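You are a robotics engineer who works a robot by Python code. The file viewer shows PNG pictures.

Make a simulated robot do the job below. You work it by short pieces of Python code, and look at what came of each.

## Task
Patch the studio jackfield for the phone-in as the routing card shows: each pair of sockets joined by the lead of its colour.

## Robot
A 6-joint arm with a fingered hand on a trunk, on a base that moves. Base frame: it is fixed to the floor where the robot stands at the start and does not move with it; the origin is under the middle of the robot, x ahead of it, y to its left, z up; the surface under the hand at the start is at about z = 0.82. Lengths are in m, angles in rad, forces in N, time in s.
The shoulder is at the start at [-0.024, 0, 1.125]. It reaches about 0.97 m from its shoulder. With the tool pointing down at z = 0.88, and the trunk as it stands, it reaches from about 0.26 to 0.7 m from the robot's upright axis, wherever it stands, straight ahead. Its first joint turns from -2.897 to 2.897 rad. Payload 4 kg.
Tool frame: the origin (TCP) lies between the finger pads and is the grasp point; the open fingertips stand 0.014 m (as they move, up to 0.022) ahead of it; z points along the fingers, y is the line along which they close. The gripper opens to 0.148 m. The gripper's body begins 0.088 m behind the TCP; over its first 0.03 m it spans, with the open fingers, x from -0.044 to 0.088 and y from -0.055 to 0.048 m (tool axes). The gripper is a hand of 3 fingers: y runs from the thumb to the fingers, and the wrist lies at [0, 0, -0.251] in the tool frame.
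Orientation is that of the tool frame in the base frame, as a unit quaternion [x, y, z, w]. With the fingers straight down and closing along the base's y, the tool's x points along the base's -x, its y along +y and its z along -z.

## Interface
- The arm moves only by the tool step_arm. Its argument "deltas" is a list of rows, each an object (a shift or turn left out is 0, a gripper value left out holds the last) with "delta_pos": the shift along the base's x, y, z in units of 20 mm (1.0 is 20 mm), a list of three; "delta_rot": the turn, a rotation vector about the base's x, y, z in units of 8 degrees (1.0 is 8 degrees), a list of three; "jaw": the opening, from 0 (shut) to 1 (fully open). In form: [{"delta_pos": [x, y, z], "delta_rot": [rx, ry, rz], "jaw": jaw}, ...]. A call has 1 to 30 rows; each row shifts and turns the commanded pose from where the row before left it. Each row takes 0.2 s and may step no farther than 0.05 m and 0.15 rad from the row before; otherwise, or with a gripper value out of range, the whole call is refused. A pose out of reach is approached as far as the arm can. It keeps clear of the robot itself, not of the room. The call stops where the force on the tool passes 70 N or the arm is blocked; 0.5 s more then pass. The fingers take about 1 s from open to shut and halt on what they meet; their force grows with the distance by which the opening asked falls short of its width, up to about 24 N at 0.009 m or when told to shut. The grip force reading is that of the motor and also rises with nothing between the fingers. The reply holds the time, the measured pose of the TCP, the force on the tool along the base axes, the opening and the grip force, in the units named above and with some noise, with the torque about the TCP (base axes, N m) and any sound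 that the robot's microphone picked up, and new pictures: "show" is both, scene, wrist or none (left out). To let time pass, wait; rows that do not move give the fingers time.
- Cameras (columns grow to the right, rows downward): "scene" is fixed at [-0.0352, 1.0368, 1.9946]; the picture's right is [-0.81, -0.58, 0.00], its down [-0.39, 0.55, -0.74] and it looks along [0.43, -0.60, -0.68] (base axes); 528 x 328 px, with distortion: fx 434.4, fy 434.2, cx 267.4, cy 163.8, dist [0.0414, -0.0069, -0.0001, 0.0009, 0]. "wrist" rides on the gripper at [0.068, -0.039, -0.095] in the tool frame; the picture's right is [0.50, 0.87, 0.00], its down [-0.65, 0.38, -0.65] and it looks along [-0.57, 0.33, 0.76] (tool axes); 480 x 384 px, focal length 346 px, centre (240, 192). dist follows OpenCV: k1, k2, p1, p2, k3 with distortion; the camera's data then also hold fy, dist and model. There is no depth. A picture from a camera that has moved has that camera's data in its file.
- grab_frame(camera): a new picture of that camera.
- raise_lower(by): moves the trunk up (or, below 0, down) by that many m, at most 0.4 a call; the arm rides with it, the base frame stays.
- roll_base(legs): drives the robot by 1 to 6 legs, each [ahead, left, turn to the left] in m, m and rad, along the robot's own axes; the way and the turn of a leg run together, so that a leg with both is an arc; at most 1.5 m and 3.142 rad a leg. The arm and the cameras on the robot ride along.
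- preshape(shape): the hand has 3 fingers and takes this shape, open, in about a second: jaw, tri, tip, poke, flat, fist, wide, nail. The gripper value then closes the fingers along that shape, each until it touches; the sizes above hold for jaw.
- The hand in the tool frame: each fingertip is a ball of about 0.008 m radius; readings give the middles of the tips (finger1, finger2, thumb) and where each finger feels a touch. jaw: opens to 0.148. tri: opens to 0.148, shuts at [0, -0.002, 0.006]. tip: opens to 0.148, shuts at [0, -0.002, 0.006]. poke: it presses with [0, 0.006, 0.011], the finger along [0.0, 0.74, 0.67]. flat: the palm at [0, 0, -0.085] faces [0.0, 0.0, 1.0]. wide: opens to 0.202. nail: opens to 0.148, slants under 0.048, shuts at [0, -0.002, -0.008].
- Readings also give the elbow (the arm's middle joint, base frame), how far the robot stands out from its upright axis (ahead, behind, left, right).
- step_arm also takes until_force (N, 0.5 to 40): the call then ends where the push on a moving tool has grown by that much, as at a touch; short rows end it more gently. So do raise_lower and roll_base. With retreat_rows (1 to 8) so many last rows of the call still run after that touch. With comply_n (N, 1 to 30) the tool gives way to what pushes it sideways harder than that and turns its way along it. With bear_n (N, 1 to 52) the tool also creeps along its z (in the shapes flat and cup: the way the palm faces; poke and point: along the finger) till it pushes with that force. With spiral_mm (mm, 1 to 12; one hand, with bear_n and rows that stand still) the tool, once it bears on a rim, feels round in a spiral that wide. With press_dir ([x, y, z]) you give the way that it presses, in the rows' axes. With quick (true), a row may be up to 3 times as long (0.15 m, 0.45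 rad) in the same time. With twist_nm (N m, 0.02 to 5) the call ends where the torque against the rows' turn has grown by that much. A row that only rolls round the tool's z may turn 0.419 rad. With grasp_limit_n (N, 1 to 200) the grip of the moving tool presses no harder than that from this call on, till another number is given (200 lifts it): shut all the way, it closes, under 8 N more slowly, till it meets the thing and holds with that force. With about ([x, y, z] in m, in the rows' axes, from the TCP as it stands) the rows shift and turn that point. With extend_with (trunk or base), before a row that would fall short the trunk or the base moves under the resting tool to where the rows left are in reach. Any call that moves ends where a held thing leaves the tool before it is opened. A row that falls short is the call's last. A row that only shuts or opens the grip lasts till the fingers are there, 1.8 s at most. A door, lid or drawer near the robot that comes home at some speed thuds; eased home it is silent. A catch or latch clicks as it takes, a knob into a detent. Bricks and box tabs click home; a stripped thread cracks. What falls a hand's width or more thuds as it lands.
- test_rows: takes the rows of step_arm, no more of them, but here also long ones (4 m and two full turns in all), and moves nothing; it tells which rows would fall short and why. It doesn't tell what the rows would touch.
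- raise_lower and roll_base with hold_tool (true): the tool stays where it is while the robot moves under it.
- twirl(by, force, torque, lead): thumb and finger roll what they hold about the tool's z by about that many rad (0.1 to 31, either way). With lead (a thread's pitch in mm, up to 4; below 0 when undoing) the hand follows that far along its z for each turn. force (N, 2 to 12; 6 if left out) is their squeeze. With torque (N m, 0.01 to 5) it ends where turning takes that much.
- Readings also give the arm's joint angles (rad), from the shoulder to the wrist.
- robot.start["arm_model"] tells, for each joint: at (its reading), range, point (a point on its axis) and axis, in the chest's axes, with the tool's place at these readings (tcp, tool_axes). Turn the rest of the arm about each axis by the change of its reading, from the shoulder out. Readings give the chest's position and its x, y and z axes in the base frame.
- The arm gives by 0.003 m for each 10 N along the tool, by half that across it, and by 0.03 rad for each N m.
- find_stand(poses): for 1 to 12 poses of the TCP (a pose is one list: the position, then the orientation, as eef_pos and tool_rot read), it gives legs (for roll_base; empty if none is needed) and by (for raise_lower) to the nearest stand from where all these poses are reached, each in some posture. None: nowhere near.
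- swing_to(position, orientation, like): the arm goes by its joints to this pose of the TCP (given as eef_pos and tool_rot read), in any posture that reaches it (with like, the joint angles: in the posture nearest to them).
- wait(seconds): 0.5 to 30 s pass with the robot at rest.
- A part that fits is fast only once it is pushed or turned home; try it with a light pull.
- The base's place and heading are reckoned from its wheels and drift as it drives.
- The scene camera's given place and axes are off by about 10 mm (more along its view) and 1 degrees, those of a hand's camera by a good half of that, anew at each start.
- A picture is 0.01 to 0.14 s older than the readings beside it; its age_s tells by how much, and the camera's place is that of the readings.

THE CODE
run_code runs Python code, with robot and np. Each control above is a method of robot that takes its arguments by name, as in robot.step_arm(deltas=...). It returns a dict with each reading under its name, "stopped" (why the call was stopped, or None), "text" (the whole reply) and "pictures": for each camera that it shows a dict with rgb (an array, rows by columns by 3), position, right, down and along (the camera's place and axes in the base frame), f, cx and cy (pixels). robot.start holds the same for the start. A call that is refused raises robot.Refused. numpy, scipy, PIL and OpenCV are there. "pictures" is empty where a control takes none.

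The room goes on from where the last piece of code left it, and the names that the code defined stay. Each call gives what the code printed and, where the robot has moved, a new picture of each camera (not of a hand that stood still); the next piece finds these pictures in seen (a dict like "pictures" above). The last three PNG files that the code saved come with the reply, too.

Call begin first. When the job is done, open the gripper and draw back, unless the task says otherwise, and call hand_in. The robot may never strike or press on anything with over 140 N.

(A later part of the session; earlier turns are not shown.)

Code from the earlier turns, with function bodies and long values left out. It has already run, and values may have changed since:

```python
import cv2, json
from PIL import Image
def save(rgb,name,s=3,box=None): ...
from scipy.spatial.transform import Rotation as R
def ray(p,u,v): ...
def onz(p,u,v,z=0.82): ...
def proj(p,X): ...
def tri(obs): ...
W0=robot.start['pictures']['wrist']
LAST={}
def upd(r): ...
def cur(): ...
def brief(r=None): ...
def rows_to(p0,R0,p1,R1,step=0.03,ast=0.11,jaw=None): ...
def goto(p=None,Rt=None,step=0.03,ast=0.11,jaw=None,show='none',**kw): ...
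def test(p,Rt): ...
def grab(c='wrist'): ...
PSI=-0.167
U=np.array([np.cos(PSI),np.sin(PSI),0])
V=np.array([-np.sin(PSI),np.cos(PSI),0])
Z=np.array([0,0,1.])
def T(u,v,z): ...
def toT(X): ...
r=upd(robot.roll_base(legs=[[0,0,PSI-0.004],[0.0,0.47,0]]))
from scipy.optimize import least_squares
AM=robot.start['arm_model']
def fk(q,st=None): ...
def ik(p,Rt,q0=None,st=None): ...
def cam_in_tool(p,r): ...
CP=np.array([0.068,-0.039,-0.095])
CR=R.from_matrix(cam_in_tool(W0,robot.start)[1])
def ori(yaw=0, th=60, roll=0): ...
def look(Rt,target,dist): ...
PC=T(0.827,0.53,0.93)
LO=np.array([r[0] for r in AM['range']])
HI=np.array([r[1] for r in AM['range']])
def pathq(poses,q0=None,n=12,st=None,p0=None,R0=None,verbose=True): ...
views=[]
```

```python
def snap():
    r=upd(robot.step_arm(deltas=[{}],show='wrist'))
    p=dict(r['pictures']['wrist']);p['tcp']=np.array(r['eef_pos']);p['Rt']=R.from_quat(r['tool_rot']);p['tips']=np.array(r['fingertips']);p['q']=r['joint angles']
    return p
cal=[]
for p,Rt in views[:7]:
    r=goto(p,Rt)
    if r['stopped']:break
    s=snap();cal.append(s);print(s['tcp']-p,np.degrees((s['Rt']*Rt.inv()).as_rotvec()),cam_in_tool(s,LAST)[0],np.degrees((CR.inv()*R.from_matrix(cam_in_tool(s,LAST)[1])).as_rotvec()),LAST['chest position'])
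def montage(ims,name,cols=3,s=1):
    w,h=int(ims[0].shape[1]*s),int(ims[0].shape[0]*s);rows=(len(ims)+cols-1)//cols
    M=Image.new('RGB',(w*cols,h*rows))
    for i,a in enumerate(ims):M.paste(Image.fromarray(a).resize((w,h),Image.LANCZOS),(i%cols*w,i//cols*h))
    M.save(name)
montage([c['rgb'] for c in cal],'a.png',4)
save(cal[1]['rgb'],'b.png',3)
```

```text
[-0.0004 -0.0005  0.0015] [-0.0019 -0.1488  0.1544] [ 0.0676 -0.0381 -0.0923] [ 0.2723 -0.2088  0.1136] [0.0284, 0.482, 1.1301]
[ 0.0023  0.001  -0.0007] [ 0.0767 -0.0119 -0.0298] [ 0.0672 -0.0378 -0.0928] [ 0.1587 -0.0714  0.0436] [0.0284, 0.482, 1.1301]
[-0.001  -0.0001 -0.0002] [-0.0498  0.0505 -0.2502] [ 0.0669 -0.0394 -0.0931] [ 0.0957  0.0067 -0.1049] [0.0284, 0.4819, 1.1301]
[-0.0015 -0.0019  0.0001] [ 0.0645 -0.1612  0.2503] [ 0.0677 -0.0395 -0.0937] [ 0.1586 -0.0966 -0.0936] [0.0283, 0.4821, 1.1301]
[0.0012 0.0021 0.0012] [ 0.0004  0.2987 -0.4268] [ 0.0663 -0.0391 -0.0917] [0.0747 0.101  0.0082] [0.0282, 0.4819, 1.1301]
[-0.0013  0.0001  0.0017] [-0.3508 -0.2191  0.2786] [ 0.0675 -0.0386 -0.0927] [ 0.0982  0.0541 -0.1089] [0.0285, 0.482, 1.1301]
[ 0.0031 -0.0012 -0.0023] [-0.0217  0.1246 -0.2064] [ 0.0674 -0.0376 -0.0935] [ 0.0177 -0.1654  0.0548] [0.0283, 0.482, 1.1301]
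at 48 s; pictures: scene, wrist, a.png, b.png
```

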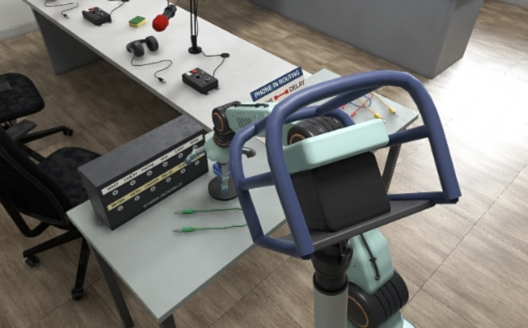

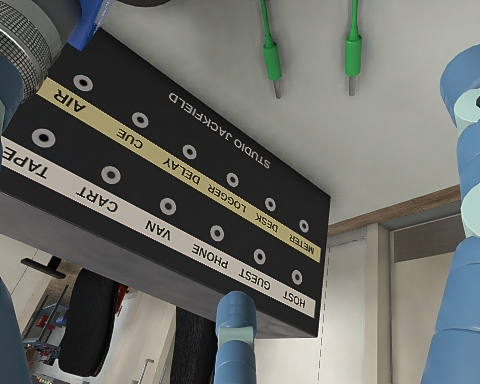

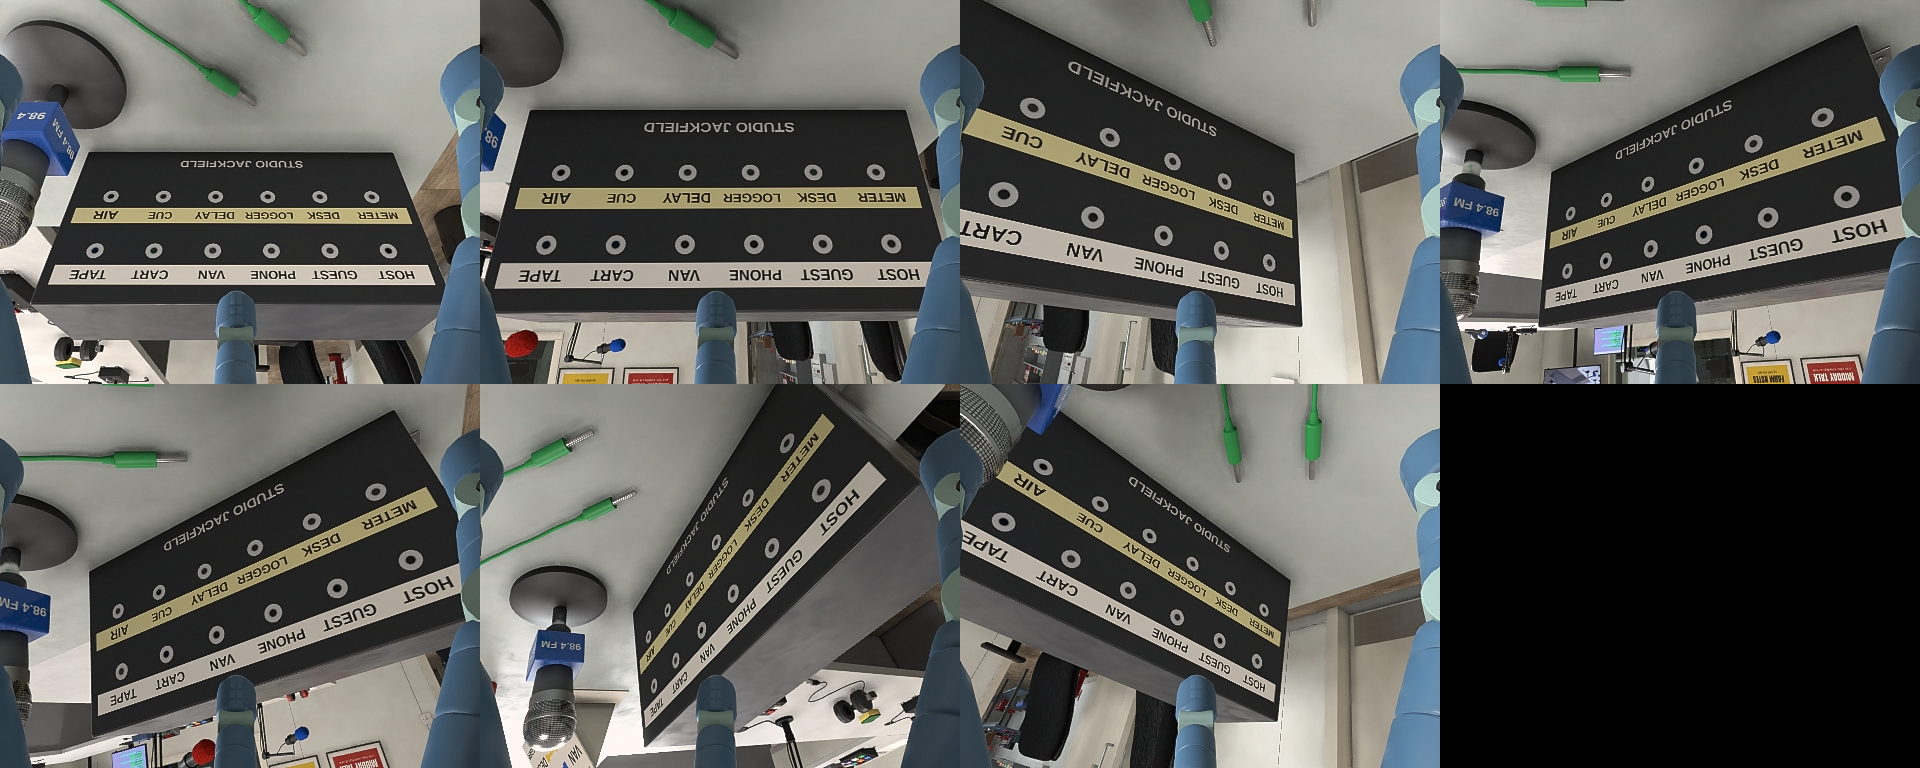

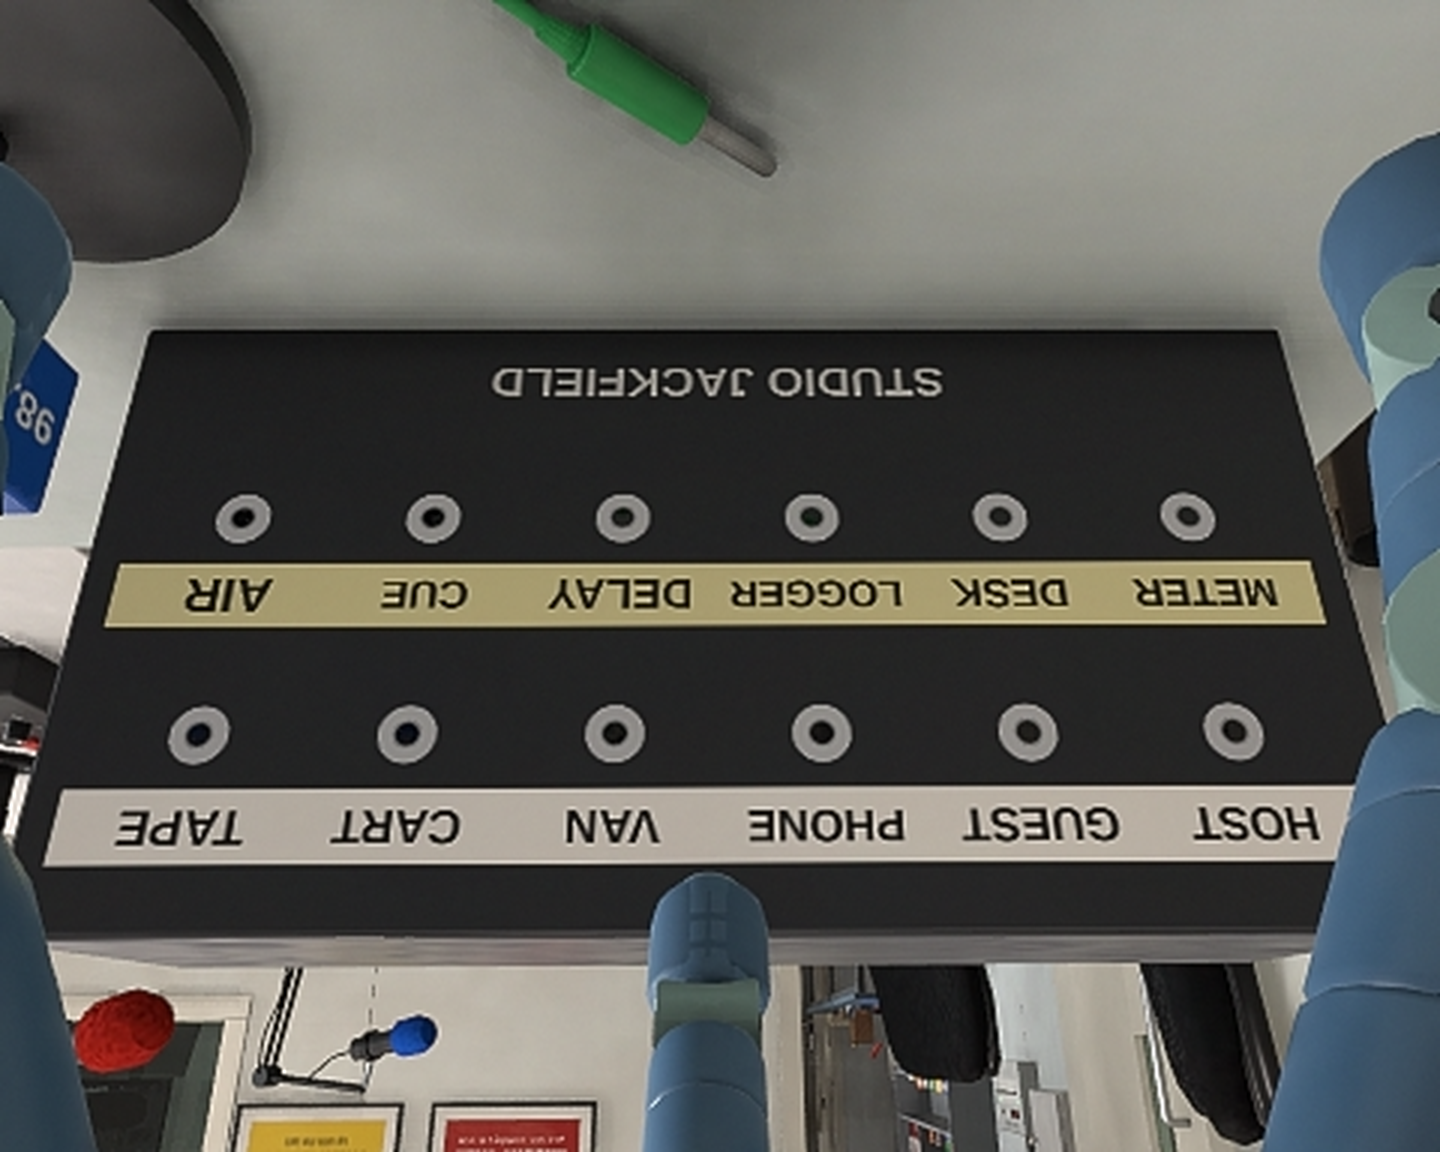

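```python
from scipy import ndimage as ndi
def rings(rgb):
    g=cv2.GaussianBlur(rgb.astype(np.float32).mean(2),(0,0),0.5)
    S=4;G=cv2.resize(g,None,fx=S,fy=S,interpolation=cv2.INTER_CUBIC)
    out=[]
    for thr in (85,):
        lab,n=ndi.label(G>thr)
        for i,sl in enumerate(ndi.find_objects(lab)):
            m=lab[sl]==i+1
            if not(20*16<m.sum()<5000*16):continue
            f=ndi.binary_fill_holes(m);h=f.sum()-m.sum()
            if h<0.03*f.sum() or h>0.35*f.sum():continue
            c=max(cv2.findContours(f.astype(np.uint8),cv2.RETR_EXTERNAL,cv2.CHAIN_APPROX_NONE)[0],key=len)
            (ex,ey),(a,b),an=cv2.fitEllipse(c)
            if abs(np.pi*a*b/4/f.sum()-1)>0.08:continue
            cy,cx=ndi.center_of_mass(f)
            out.append(((cx+sl[1].start+.5)/S-.5,(cy+sl[0].start+.5)/S-.5,max(a,b)/S,min(a,b)/S,np.sqrt(h/f.sum())))
    return np.array(out).reshape(-1,5)
NAMES=[['HOST','GUEST','PHONE','VAN','CART','TAPE'],['METER','DESK','LOGGER','DELAY','CUE','AIR']]
def grid(g):
    # g: u,v,z of centre, yaw, tilt, roll, dx, dz
    Rg=R.from_euler('ZYX',[PSI+g[3],g[4],g[5]])
    return np.array([T(*g[:3])+Rg.apply([0,(2.5-c)*g[6],(0.5-r)*g[7]]) for r in range(2) for c in range(6)])
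def corr(p,x):
    Rc=np.c_[p['right'],p['down'],p['along']];Rc=R.from_matrix(Rc).as_matrix()
    Rn=Rc@R.from_rotvec(x[3:6]).as_matrix()
    q=dict(p);q['position']=p['position']+Rc@x[:3];q['right'],q['down'],q['along']=Rn.T
    return q
g=np.array([0.827,0.515,0.93,0,0,0,0.065,0.076]);x=np.zeros(6)
det=[rings(c['rgb']) for c in cal]
for it,tol in enumerate([22,8,3]):
    obs=[]
    for k,c in enumerate(cal):
        for j,X in enumerate(grid(g)):
            uv=proj(corr(c,x),X);d=np.linalg.norm(det[k][:,:2]-uv,axis=1)
            if d.min()<tol:obs.append((k,j,det[k][d.argmin()]))
    def f(y):
        G=grid(y[:8]);cs=[corr(c,y[8:]) for c in cal]
        return np.concatenate([proj(cs[k],G[j])-uv[:2] for k,j,uv in obs])
    s=least_squares(f,np.r_[g,x],loss='soft_l1');g,x=s.x[:8],s.x[8:]
    print(len(obs),np.sqrt(np.mean(s.fun**2)),g,x)
print('sd',np.sqrt(np.diag(np.linalg.inv(s.jac.T@s.jac))))
for k in range(7):
    e=np.array([s.fun[2*i:2*i+2] for i,o in enumerate(obs) if o[0]==k]);print(k,len(e),e.mean(0),e.std(0))
print([ (round(o[2][2]/346.1*((grid(g)[o[1]]-cal[o[0]]['position'])@cal[o[0]]['along']),4),round(o[2][4],2)) for o in obs if o[0]==1])
```

```text
58 7.134861970945274 [ 0.8199  0.5009  0.9098  0.0211 -0.002   0.0581  0.0713  0.0824] [-0.0047 -0.0389 -0.0215 -0.0447  0.0169  0.0361]
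63 0.42768742471017596 [ 0.8007  0.5029  0.9444 -0.0138 -0.0014  0.007   0.0637  0.0749] [ 0.0026  0.0021 -0.0077  0.0018  0.0002  0.0119]
82 0.4071806059819508 [ 0.8006  0.5028  0.9447 -0.0156  0.0006  0.0074  0.0638  0.075 ] [ 0.0028  0.0027 -0.0082  0.0026 -0.0004  0.0131]
sd [0.0006 0.0004 0.0016 0.0046 0.0072 0.0051 0.0004 0.0006 0.0016 0.0019 0.0021 0.0029 0.0042 0.0056]
0 12 [-0.1422  0.4803] [0.2688 0.107 ]
1 12 [-0.19    0.0755] [0.087  0.0877]
2 10 [-0.1402  0.5592] [0.302  0.2918]
3 12 [0.28   0.0324] [0.3483 0.1541]
4 12 [ 0.3342 -0.3463] [0.1645 0.1697]
5 12 [-0.4074  0.0019] [0.0828 0.0992]
6 12 [ 0.2647 -0.7935] [0.1337 0.1951]
[(np.float64(0.0193), np.float64(0.42)), (np.float64(0.0185), np.float64(0.41)), (np.float64(0.0179), np.float64(0.41)), (np.float64(0.0178), np.float64(0.42)), (np.float64(0.0185), np.float64(0.42)), (np.float64(0.0192), np.float64(0.42)), (np.float64(0.0187), np.float64(0.41)), (np.float64(0.018), np.float64(0.41)), (np.float64(0.0176), np.float64(0.42)), (np.float64(0.0176), np.float64(0.42)), (np.float64(0.018), np.float64(0.42)), (np.float64(0.0185), np.float64(0.43))]
at 48 s; pictures: none, as the robot has not moved
```

```python
XC=x.copy();GRID=g.copy()
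# variant from tool readings
def camof(tcp,Rt,cp,cr,base=None):
    M=(Rt*cr).as_matrix();q=dict(base or {});q.update(position=tcp+Rt.apply(cp),right=M[:,0],down=M[:,1],along=M[:,2],f=346.1,cx=240.,cy=192.);return q
def f2(y):
    G=grid(y[:8]);cs=[camof(c['tcp'],c['Rt'],y[8:11],CR*R.from_rotvec(y[11:14])) for c in cal]
    return np.concatenate([proj(cs[k],G[j])-uv[:2] for k,j,uv in obs])
s2=least_squares(f2,np.r_[g,CP,0,0,0],loss='soft_l1');print(np.sqrt(np.mean(s2.fun**2)),s2.x)
cc=[corr(c,XC) for c in cal]
print(np.mean([c['Rt'].inv().apply(c['position']-c['tcp']) for c in cc],0))
def crop(p,c,half=40,s=6):
    x0,y0=int(c[0]-half),int(c[1]-half)
    im=Image.fromarray(p['rgb']).crop((x0,y0,x0+2*half,y0+2*half)).resize((2*half*s,2*half*s),Image.BICUBIC)
    from PIL import ImageDraw
    d=ImageDraw.Draw(im)
    for k in range((x0//10+1)*10,x0+2*half,10):
        xx=(k-x0+.5)*s;d.line([(xx,0),(xx,8)],fill='yellow');d.text((xx-8,10),str(k),fill='yellow')
    for k in range((y0//10+1)*10,y0+2*half,10):
        yy=(k-y0+.5)*s;d.line([(0,yy),(8,yy)],fill='yellow');d.text((10,yy-5),str(k),fill='yellow')
    return np.array(im)
montage([crop(cal[0],(228,85),50),crop(cal[1],(220,40),50),crop(cal[3],(150,72),50),crop(cal[4],(148,75),50),crop(cal[5],(125,118),50),crop(cal[6],(272,70),50)],'a.png',3)
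```

```text
0.4656378625588457 [ 0.8012  0.5027  0.942  -0.0072  0.0001 -0.0004  0.0637  0.0747  0.0713 -0.0398 -0.0967  0.0021  0.0031  0.002 ]
[ 0.0715 -0.0378 -0.1008]
at 48 s; pictures: a.png
```

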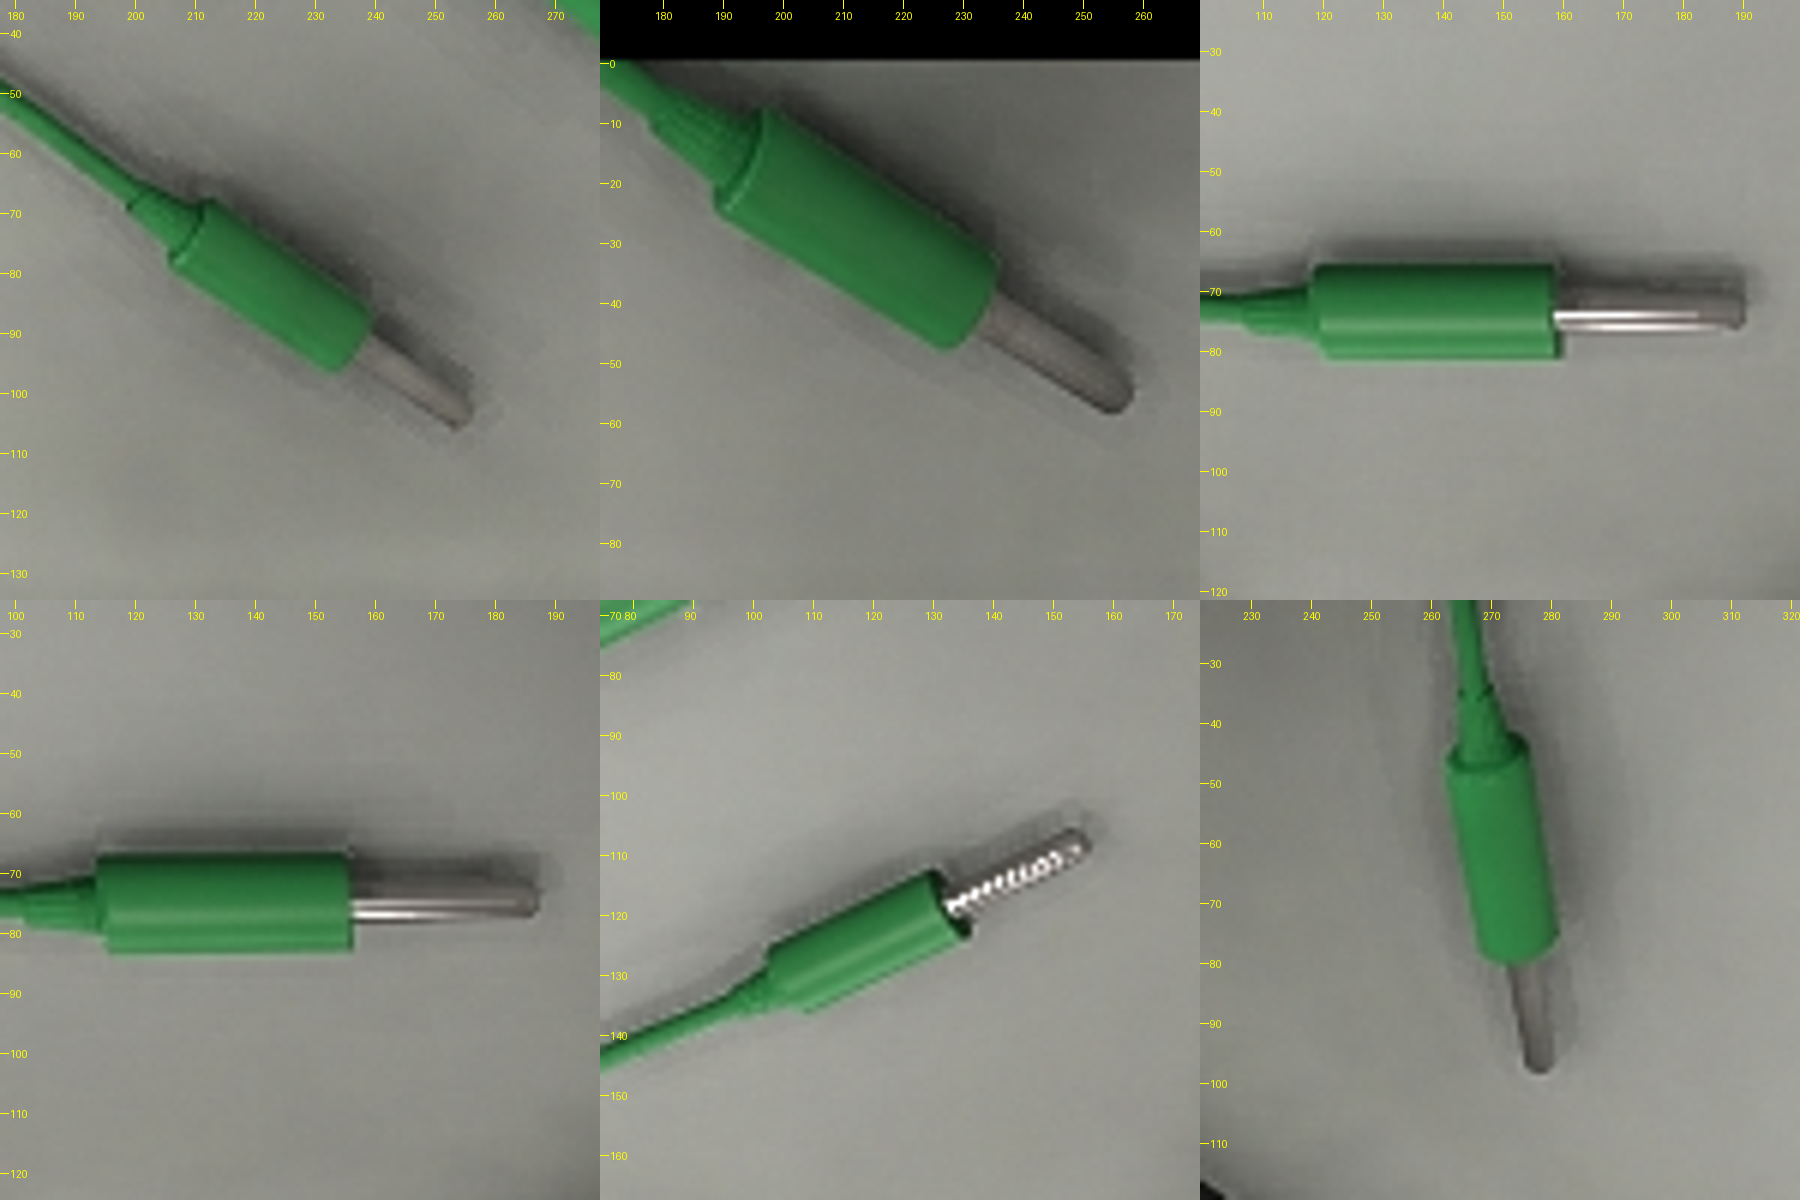

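```python
CPc=s2.x[8:11].copy();CRc=CR*R.from_rotvec(s2.x[11:14]);GRID=s2.x[:8].copy()
def cam(p): return camof(p['tcp'],p['Rt'],CPc,CRc,p)
C=[cam(c) for c in cal]
tip=tri([(C[0],255.3,104.2),(C[1],257.5,56.5),(C[3],190.3,72.7),(C[4],187.3,74.2),(C[5],155.8,107.8),(C[6],278.3,98.3)])
fr=tri([(C[0],236,91.8),(C[1],231,40.3),(C[3],159.2,73.2),(C[4],155.8,75),(C[5],133,118),(C[6],274.7,76.5)])
re=tri([(C[0],209,73.2),(C[1],193,16),(C[3],119.3,73.2),(C[4],114.3,75),(C[5],105.3,130.8),(C[6],269.3,44.7)])
for a in(tip,fr,re):print(toT(a[0]),a[1])
print(np.linalg.norm(tip[0]-fr[0]),np.linalg.norm(re[0]-fr[0]))
for k,wpx in((3,15.5),(4,16.5)):print('dia',wpx/346.1*((fr[0]-C[k]['position'])@C[k]['along']))
for n,o in dict(br=[(0,88,152),(1,50.3,110),(3,111,173),(4,90,188)],bl=[(0,393,152),(1,425.7,110),(2,334,153),(3,418,26),(4,395,26),(6,330,196)],tl=[(2,341,326),(6,317,337)],tr=[(0,31,304),(3,100,327),(4,93,353),(5,165,362)]).items():
    a=tri([(C[k],u,v) for k,u,v in o]);print(n,toT(a[0]),a[1])
save(cal[5]['rgb'],'a.png',2);save(cal[0]['rgb'],'b.png',2)
```

```text
[0.7194 0.5195 0.8324] [0.0008, 0.0005, 0.0004, 0.0005, 0.0002, 0.0009]
[0.7009 0.4967 0.833 ] [0.0015, 0.0005, 0.0002, 0.0008, 0.0005, 0.0006]
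[0.678  0.4678 0.8325] [0.0014, 0.0005, 0.0001, 0.0009, 0.0006, 0.0006]
0.029368238327700684 0.036920437920039954
dia 0.014706218721097898
dia 0.015512893737777134
br [0.8011 0.2958 0.8278] [0.0006, 0.0013, 0.0009, 0.0001]
bl [0.8054 0.7122 0.8249] [0.0015, 0.0004, 0.0018, 0.0019, 0.0009, 0.0012]
tl [0.8059 0.7115 1.0373] [0.0003, 0.0003]
tr [0.8003 0.2987 1.0386] [0.0001, 0.0013, 0.0017, 0.0012]
at 48 s; pictures: a.png, b.png
```

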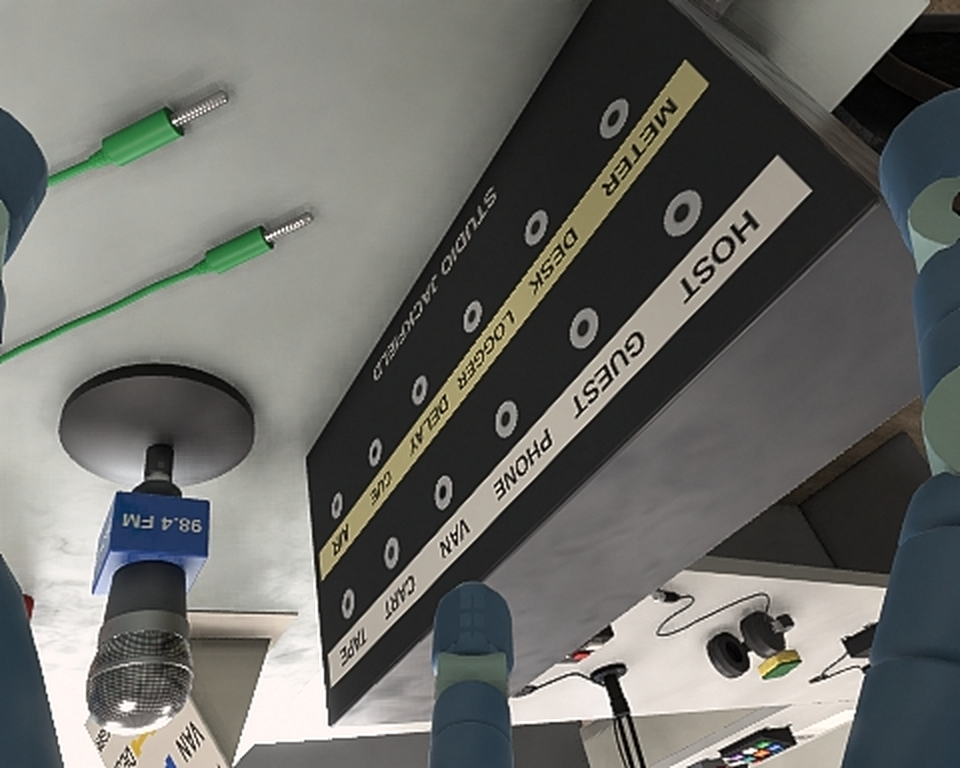

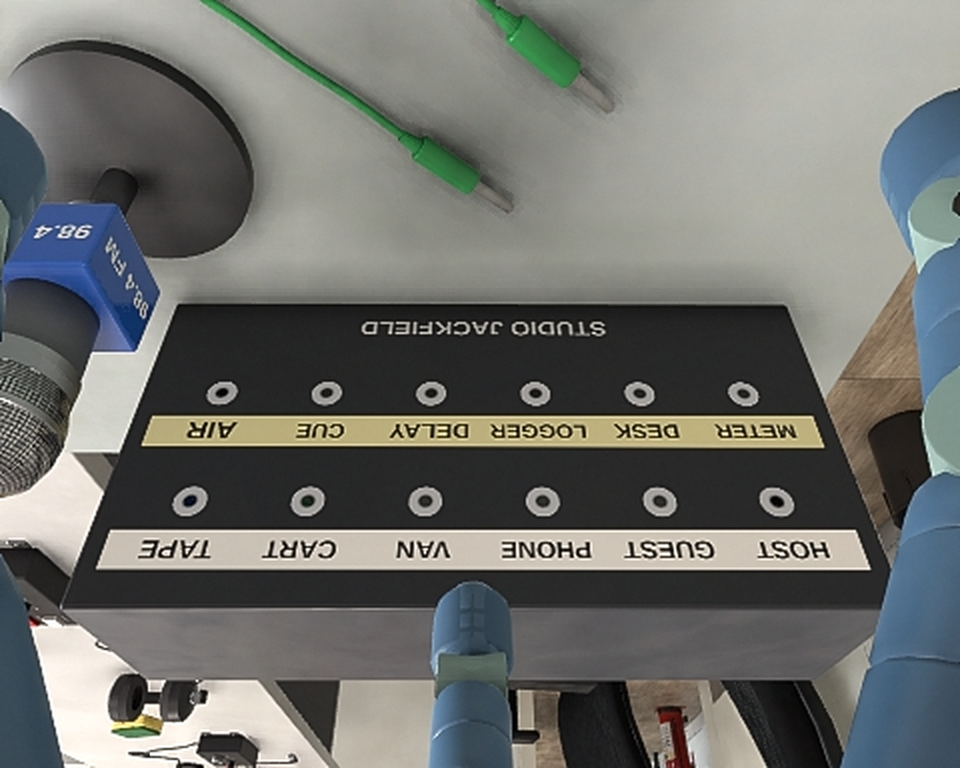

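```python
ZT=0.825;ZP=ZT+0.0075
t2=onz(C[6],351.3,95.5,ZP);r2=onz(C[6],353.5,40,ZP);print(toT(t2),toT(r2),np.linalg.norm(t2-r2))
print(toT(onz(C[0],306,55,ZP)),toT(onz(C[0],257,13,ZP)))
print('mic base',toT(onz(C[5],78.5,215,ZT+0.01)),toT(onz(C[5],29.5,213,ZT+0.01)),toT(onz(C[5],127.5,213,ZT+0.01)))
print('mic head',tri([(C[5],70,337),(C[0],-5,215)]),toT(tri([(C[5],70,337),(C[3],5,280)])[0]))
# finger joints in tool frame (jaw at 0.026)
ct=camof(np.zeros(3),R.identity(),CPc,CRc)
n=np.array([0.5,-0.866,0]);
for nm,(u,v) in dict(dist=(318.5,158),mid=(406,212)).items():
    o,d=ray(ct,u,v);X=o+d*(0.009-o@n)/(d@n);print(nm,X@[0.866,0.5,0],X[2])
d=(t2-r2);yaw2=np.degrees(np.arctan2(d@V,d@U));print(yaw2)
Rg=ori(yaw2,58);e=d/np.linalg.norm(d)
pre=r2+Z*0.10-e*0.0
print(pathq([(T(0.58,0.52,1.08),ori(10,30,-90)),(T(0.6,0.52,1.05),ori(yaw2,58,-30)),(pre,Rg),(r2+Z*0.01,Rg)]))
```

```text
[0.6581 0.5694 0.8325] [0.6176 0.5191 0.8325] 0.06450829280894063
[0.658  0.5703 0.8325] [0.6161 0.518  0.8325]
mic base [0.6835 0.3127 0.835 ] [0.6241 0.3017 0.835 ] [0.7466 0.3339 0.835 ]
mic head (array([0.7289, 0.1966, 1.0119]), [0.0018, 0.0018]) [0.6934 0.2811 0.9936]
dist 0.0328726723306792 -0.015363561376188939
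mid 0.04682198534721253 -0.04479432141750526
51.17297585628853
[0.58 0.52 1.08] q [-0.05  0.24  0.    1.79  0.14  0.46 -0.77] min|q6| 0.46 margin 0.77 err 0.0000 jump 0.12
[0.6  0.52 1.05] q [ 0.25  0.48  0.    1.8   1.47  0.92 -1.71] min|q6| 0.46 margin 0.76 err 0.0000 jump 0.18
[0.6176 0.5191 0.9325] q [ 0.24  0.74  0.    1.73  1.62  0.9  -1.43] min|q6| 0.90 margin 0.77 err 0.0000 jump 0.03
[0.6176 0.5191 0.8425] q [ 0.23  0.93  0.    1.66  1.73  0.91 -1.59] min|q6| 0.90 margin 0.84 err 0.0000 jump 0.02
(np.True_, array([ 0.2299,  0.9342,  0.    ,  1.6552,  1.7267,  0.9135, -1.5896]))
at 48 s; pictures: none, as the robot has not moved
```

```python
upd(robot.preshape(shape='tri'))
upd(robot.step_arm(deltas=[{'jaw':0.3}]))
goto(T(0.58,0.52,1.08),ori(10,30,-90))
Rg=ori(yaw2,60)
goto(T(0.6,0.52,1.05),ori(yaw2,58,-30))
goto(r2+Z*0.08,Rg)
s=snap();brief();print(LAST['fingertips'])
save(s['rgb'],'a.png',2)
```

```text
stop: None | pos [0.6953, 0.4113, 0.9102] F [0.2, -0.3, 0.6] w 0.0425 gf 0.1 q [0.237, 0.791, 0.0, 1.723, 1.684, 0.937, -1.506] | []
[[0.026, 0.0152, 0.0057], [-0.0264, 0.0146, 0.0053], [-0.0003, -0.0301, 0.0063]]
at 58 s; pictures: scene, wrist, a.png
```

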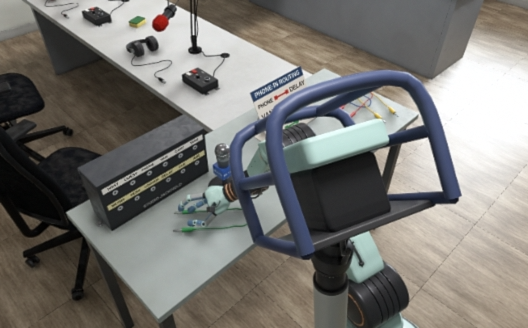

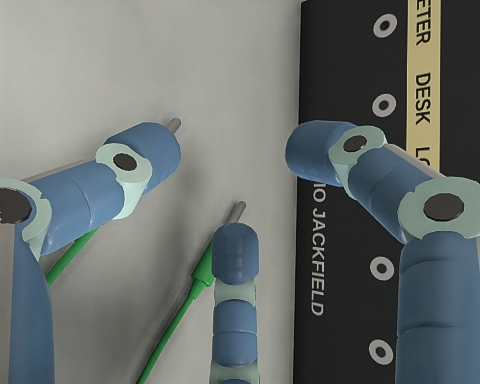

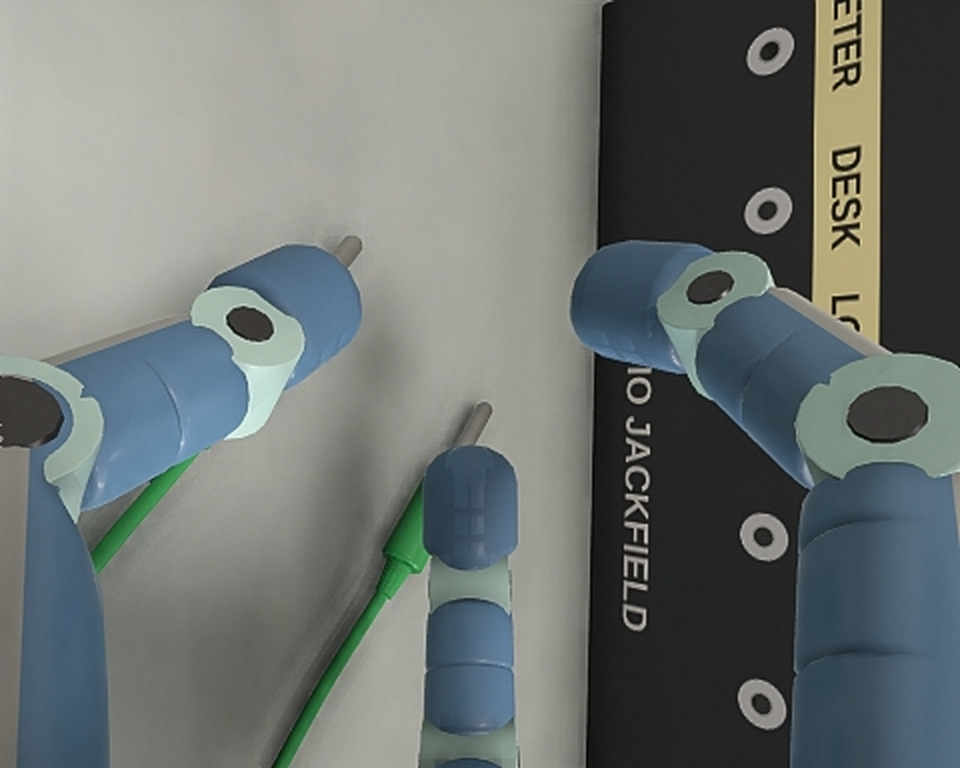

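```python
cal.append(s)
def match(c,g,tol=8):
    d_=rings(c['rgb']);o=[]
    if len(d_)==0:return o
    cc=cam(c)
    for j,X in enumerate(grid(g)):
        uv=proj(cc,X);d=np.linalg.norm(d_[:,:2]-uv,axis=1)
        if d.min()<tol:o.append((j,d_[d.argmin()][:2],d_[d.argmin()][:2]-uv))
    return o
def refit(cal):
    global CPc,CRc,GRID
    ob=[match(c,GRID) for c in cal]
    def unpack(y):
        return np.r_[y[:4],0,0,y[4:6]],y[6:9],CR*R.from_rotvec(y[9:12])
    def f(y):
        g,cp,cr=unpack(y);G=grid(g);res=[]
        for k,c in enumerate(cal):
            e=y[12+6*k:18+6*k]
            cc=camof(c['tcp']+e[:3]*0.0004,R.from_rotvec(e[3:]*0.0015)*c['Rt'],cp,cr)
            for j,uv,_ in ob[k]:res.append((proj(cc,G[j])-uv)/0.15)
            res.append(e)
        return np.concatenate(res)
    y0=np.r_[GRID[:4],GRID[6:],CPc,(CR.inv()*CRc).as_rotvec(),np.zeros(6*len(cal))]
    s=least_squares(f,y0);GRID,CPc,CRc=unpack(s.x)
    print('rms',np.sqrt(np.mean(s.fun**2)),s.x[:12],'\nsd',np.sqrt(np.diag(np.linalg.inv(s.jac.T@s.jac)))[:12]);print(s.x[12:].reshape(-1,6))
print(match(s,GRID))
refit(cal)
C=[cam(c) for c in cal]
print(toT(tri([(C[0],255.3,104.2),(C[1],257.5,56.5),(C[3],190.3,72.7),(C[4],187.3,74.2),(C[5],155.8,107.8),(C[6],278.3,98.3),(C[7],243.5,201.5)])[0]))
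a=tri([(C[6],351.3,95.5),(C[0],306,55),(C[7],177.5,118.5),(C[5],113,47.5)]);print(toT(a[0]),a[1])
```

```text
[]
rms 0.386585496269309 [ 0.8013  0.5033  0.9416 -0.0086  0.0635  0.0744  0.0718 -0.0384 -0.0949  0.0003  0.0001  0.0027] 
sd [0.0007 0.0004 0.0018 0.0033 0.0004 0.0004 0.0014 0.0011 0.0015 0.001  0.003  0.0017]
[[-0.5068 -0.6046 -0.276  -0.2337  0.4238 -1.4415]
 [ 0.4529  1.2451  0.706   0.6417 -0.3164  0.1164]
 [ 0.1995 -1.3902  0.9111 -0.2275 -1.0503 -0.3382]
 [-0.3585  0.4073 -0.3628  0.241   0.4649 -0.4783]
 [ 1.7983 -0.9819 -1.4851  0.5372  0.196   0.8089]
 [-0.6081  0.368   0.0409 -0.0833 -0.1223  0.8719]
 [-0.9773  0.9562  0.4661  0.2055 -0.2912  0.8052]
 [ 0.      0.      0.      0.      0.      0.    ]]
[0.7204 0.5194 0.8308]
[0.6579 0.5689 0.8307] [0.0018, 0.0024, 0.0041, 0.0008]
at 58 s; pictures: none, as the robot has not moved
```

```python
print(rings(s['rgb']))
print([proj(cam(s),X).round(1) for X in grid(GRID)[6:]])
print([proj(corr(s,XC),X).round(1) for X in grid(g)[6:]])
print(s['Rt'].as_quat(),cam_in_tool(s,LAST),fk(s['q'])[0],s['tcp'])
print(LAST['text'])
```

```text
[[384.7229  25.237   27.1126  19.3791   0.4071]
 [383.7288 104.8649  25.4487  21.1839   0.4028]
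 [381.6514 268.0291  25.3295  22.2398   0.4027]
 [316.8921 308.1933  14.2545  11.464    0.587 ]
 [380.6146 351.6211  27.6267  20.8104   0.4108]]
[array([391.1,  19.3]), array([390.3,  99.5]), array([389.4, 181. ]), array([388.5, 263.8]), array([387.5, 347.8]), array([386.6, 433.2])]
[array([390.9,  14. ]), array([390.1,  93.5]), array([389.3, 174.5]), array([388.4, 257. ]), array([387.5, 341. ]), array([386.6, 426.7])]
[ 0.7031  0.506   0.497  -0.051 ] (array([ 0.0673, -0.0371, -0.0944]), array([[ 0.4999, -0.6557, -0.5659],
       [ 0.866 ,  0.3803,  0.3245],
       [ 0.0025, -0.6522,  0.758 ]])) [0.6951 0.4118 0.9117] [0.6953 0.4113 0.9102]
clock: 57.5
eef_pos: [0.6953, 0.4113, 0.9102]
tool_rot: [0.703, 0.506, 0.497, -0.051]
force: [0.2, -0.3, 0.6]
mean force: [-0.56, 0.1, -0.17]
wrist_torque: [0.0, 0.05, 0.0]
width: 0.0425
grip_force: 0.1
shape: tri
fingertips: [[0.026, 0.0152, 0.0057], [-0.0264, 0.0146, 0.0053], [-0.0003, -0.0301, 0.0063]]
joint angles: [0.237, 0.791, 0.0, 1.723, 1.684, 0.937, -1.506]
elbow: [0.353, 0.3542, 1.324]
joints allow a turn about the tool's z of: [4.538, -1.396]
trunk travel left (down, up): [-0.275, 0.042]
robot x, y, heading: [0.0798, 0.4734, -0.176]
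stands out: [0.648, 0.278, 0.356, 0.26]
chest position: [0.0284, 0.482, 1.1301]
chest axes: [[0.9762, -0.1721, -0.1323], [0.1737, 0.9848, 0.0], [0.1303, -0.023, 0.9912]]
at 58 s; pictures: none, as the robot has not moved
```

```python
vs=[(T(0.62,0.56,0.98),ori(50,60)),(T(0.64,0.6,1.0),ori(30,65)),(T(0.68,0.58,0.95),ori(25,80)),(T(0.66,0.52,0.97),ori(35,80,50)),(T(0.66,0.52,0.97),ori(35,80,-50)),(T(0.62,0.56,0.98),ori(50,60))]
ok,_=pathq(vs)
if ok:
    for p,Rt in vs:
        r=goto(p,Rt)
        if r['stopped']:break
        cal.append(snap())
montage([c['rgb'] for c in cal[8:]],'a.png',3)
def match(c,g,tol=14):
    d_=rings(c['rgb']);o=[]
    d_=d_[abs(d_[:,4]-0.41)<0.05]
    if len(d_)==0:return o
    cc=cam(c)
    for j,X in enumerate(grid(g)):
        uv=proj(cc,X);d=np.linalg.norm(d_[:,:2]-uv,axis=1)
        if d.min()<tol:o.append((j,d_[d.argmin()][:2],d_[d.argmin()][:2]-uv))
    return o
for c in cal: m=match(c,GRID);print(len(m),np.mean([a[2] for a in m],0),np.std([a[2] for a in m],0))
refit(cal)
```

```text
[0.62 0.56 0.98] q [ 0.16  0.63  0.    1.79  1.69  0.87 -1.4 ] min|q6| 0.87 margin 0.78 err 0.0000 jump 0.01
[0.64 0.6  1.  ] q [-0.02  0.55  0.    1.96  2.41  0.72 -1.74] min|q6| 0.72 margin 0.45 err 0.0000 jump 0.07
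[0.68 0.58 0.95] q [ 0.    0.83  0.    1.84  2.65  1.1  -1.94] min|q6| 0.75 margin 0.22 err 0.0000 jump 0.03
[0.66 0.52 0.97] q [ 0.2   0.8   0.    1.82  2.24  1.16 -0.89] min|q6| 1.09 margin 0.25 err 0.0000 jump 0.09
[0.66 0.52 0.97] q [ 0.2   0.8   0.    1.82  2.24  1.16 -2.64] min|q6| 1.16 margin 0.36 err 0.0000 jump 0.15
[0.62 0.56 0.98] q [ 0.16  0.63  0.    1.79  1.69  0.87 -1.4 ] min|q6| 0.87 margin 0.44 err 0.0000 jump 0.12
12 [0.7901 0.2927] [0.0994 0.0857]
12 [-0.6814 -0.3783] [0.0203 0.1149]
10 [ 0.8964 -0.5524] [0.2208 0.047 ]
12 [0.1771 0.3725] [0.0618 0.0457]
12 [-0.2523  0.4283] [0.3265 0.1399]
9 [-0.0833  0.1389] [0.0614 0.1116]
12 [-0.6316 -0.3609] [0.0686 0.0324]
4 [-6.6727  4.8208] [0.2092 0.8341]
6 [-3.8771  2.5944] [0.4396 0.488 ]
9 [-2.936   1.9823] [0.2649 0.6516]
7 [-5.9736  6.0533] [0.885  1.1338]
5 [-2.1865 10.4739] [1.428 2.112]
5 [-4.2605  1.3339] [0.2124 0.2966]
6 [-3.6079  1.6839] [0.6857 0.3852]
rms 0.8057325300597246 [ 0.8027  0.5032  0.9377 -0.0073  0.0644  0.0753  0.0748 -0.0404 -0.094  -0.0005  0.001   0.0019] 
sd [0.0003 0.0002 0.0003 0.0009 0.0001 0.0001 0.0004 0.0003 0.0005 0.0007 0.0008 0.0006]
[[-0.5012 -1.0136  0.0979 -0.3786  0.0147 -1.6061]
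 [ 0.3854  0.8958  0.2171  0.8486 -0.2953  0.0579]
 [ 0.4142 -1.0372  0.3765 -0.1381 -1.0227 -0.057 ]
 [-0.3923  1.6617 -0.5309  0.6774  0.3806 -0.4178]
 [ 1.331  -1.2574 -1.7214  0.8179  0.2059  0.5879]
 [ 0.15    0.1282  0.4795 -0.1847 -0.4342  0.6009]
 [-1.9847  1.2101  0.906   0.3918 -0.3428  1.2529]
 [ 1.2497  0.8448  0.4295  0.0902 -0.3613  1.1131]
 [ 0.939  -0.3712 -1.0437 -0.5554  0.3975  0.2789]
 [-0.7781 -0.3905 -1.9435 -0.8303  0.6865 -0.4202]
 [ 0.0286  1.2917  1.5305 -0.177  -1.1793  1.2144]
 [-0.963   0.7106  1.6329  1.4553 -0.5161 -1.0002]
 [-0.1907 -1.021   0.5262  0.0175 -0.23   -0.5489]
 [ 0.312  -1.6519 -0.9565 -0.948   1.3087 -0.4159]]
at 71 s; pictures: scene, wrist, a.png
```

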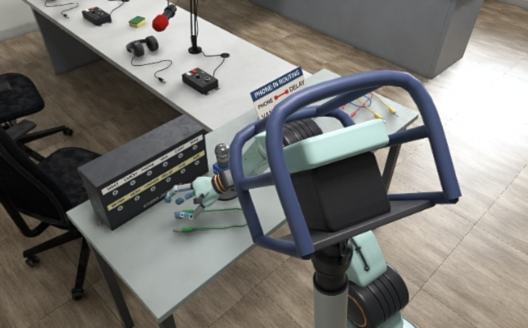

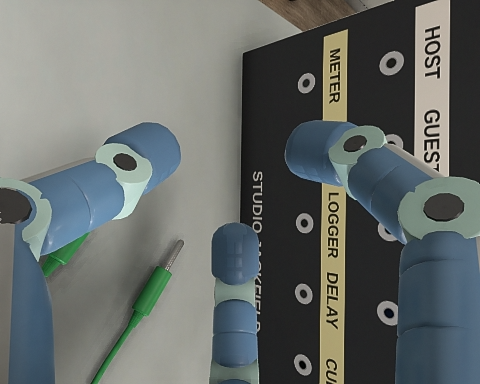

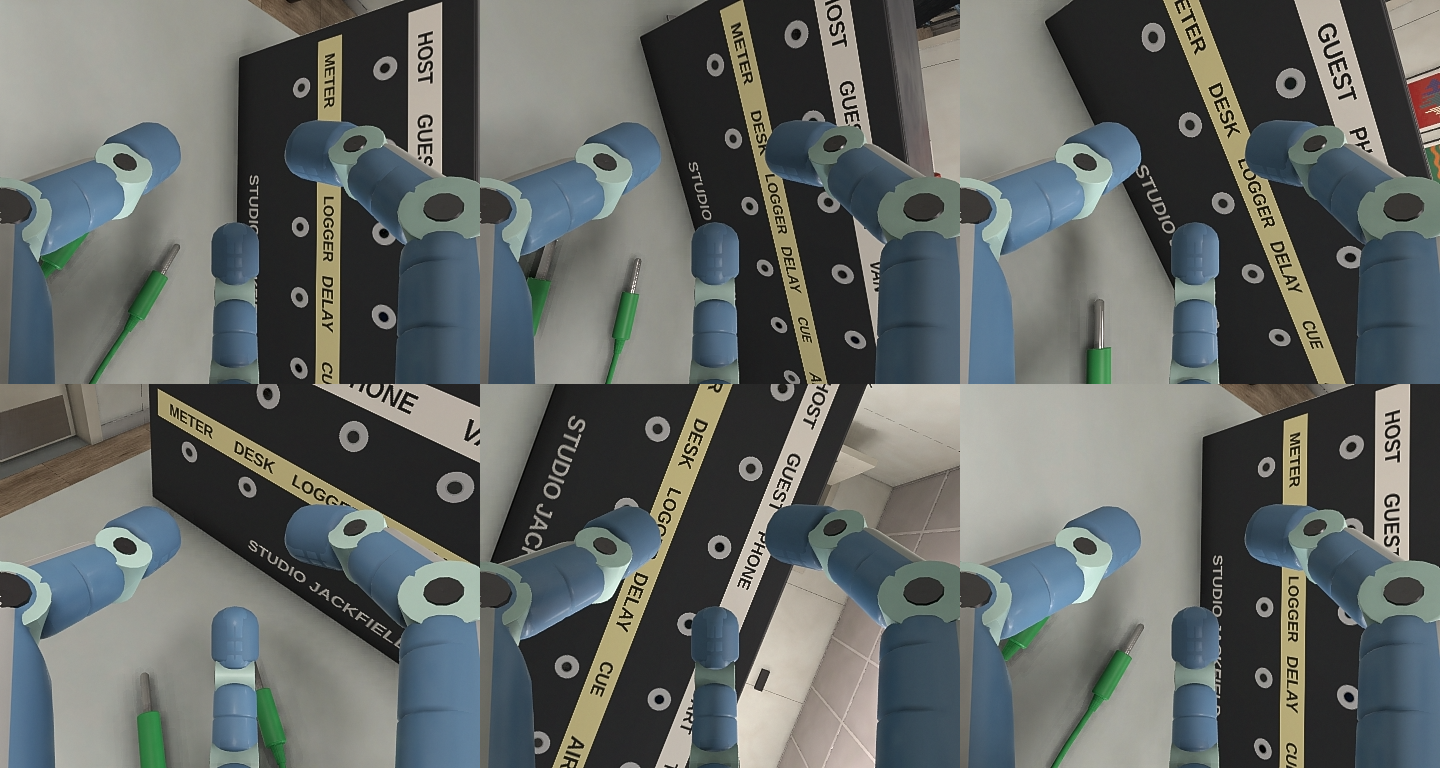

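```python
C=[cam(c) for c in cal]
a1=tri([(C[0],255.3,104.2),(C[1],257.5,56.5),(C[3],190.3,72.7),(C[4],187.3,74.2),(C[5],155.8,107.8),(C[6],278.3,98.3),(C[7],243.5,201.5)]);print(toT(a1[0]),a1[1])
a=tri([(C[6],351.3,95.5),(C[0],306,55),(C[7],177.5,118.5),(C[5],113,47.5)]);print(toT(a[0]),a[1])
ZT=0.82;ZP=ZT+0.0075
t2=onz(C[6],351.3,95.5,ZP);r2=onz(C[6],353.5,40,ZP);print(toT(t2),toT(r2),np.linalg.norm(t2-r2))
def fine(p,Rt,n=3,tol=0.0005,**kw):
    for i in range(n):
        p0,R0=cur()
        if np.linalg.norm(p-p0)<tol and (Rt*R0.inv()).magnitude()<0.004:break
        r=goto(p,Rt,**kw)
        if r['stopped']:break
def jawv(w):return float(np.clip(w/0.148,0,1))
e=(t2-r2)/np.linalg.norm(t2-r2);yaw2=np.degrees(np.arctan2(e@V,e@U));Rg=ori(yaw2,60)
pinch=r2+e*0.013
goto(pinch+Z*0.045,Rg,jaw=jawv(0.033));fine(pinch+Z*0.03,Rg)
s=snap();brief()
def overlay(s,pts,name=None,sc=2):
    im=cv2.resize(s['rgb'],None,fx=sc,fy=sc,interpolation=cv2.INTER_CUBIC);c=cam(s)
    for X in pts:
        u,v=(proj(c,X)+.5)*sc;cv2.drawMarker(im,(int(u),int(v)),(255,0,255),cv2.MARKER_CROSS,10,1)
    if name:Image.fromarray(im).save(name)
    return im
overlay(s,[t2,r2,r2+e*0.037]+[s['tcp']+s['Rt'].apply(t) for t in s['tips']],'a.png',3)
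```

```text
[0.7201 0.52   0.827 ] [0.0009, 0.0002, 0.0005, 0.0001, 0.0002, 0.0011, 0.0005]
[0.6574 0.5703 0.827 ] [0.001, 0.001, 0.0011, 0.0006]
[0.658  0.5695 0.8275] [0.6172 0.5189 0.8275] 0.06503180892842067
stop: None | pos [0.704, 0.4194, 0.8561] F [1.0, -0.3, 1.4] w 0.0323 gf 0.0 q [0.216, 0.923, 0.0, 1.655, 1.751, 0.942, -1.593] | []
at 74 s; pictures: scene, wrist, a.png
```

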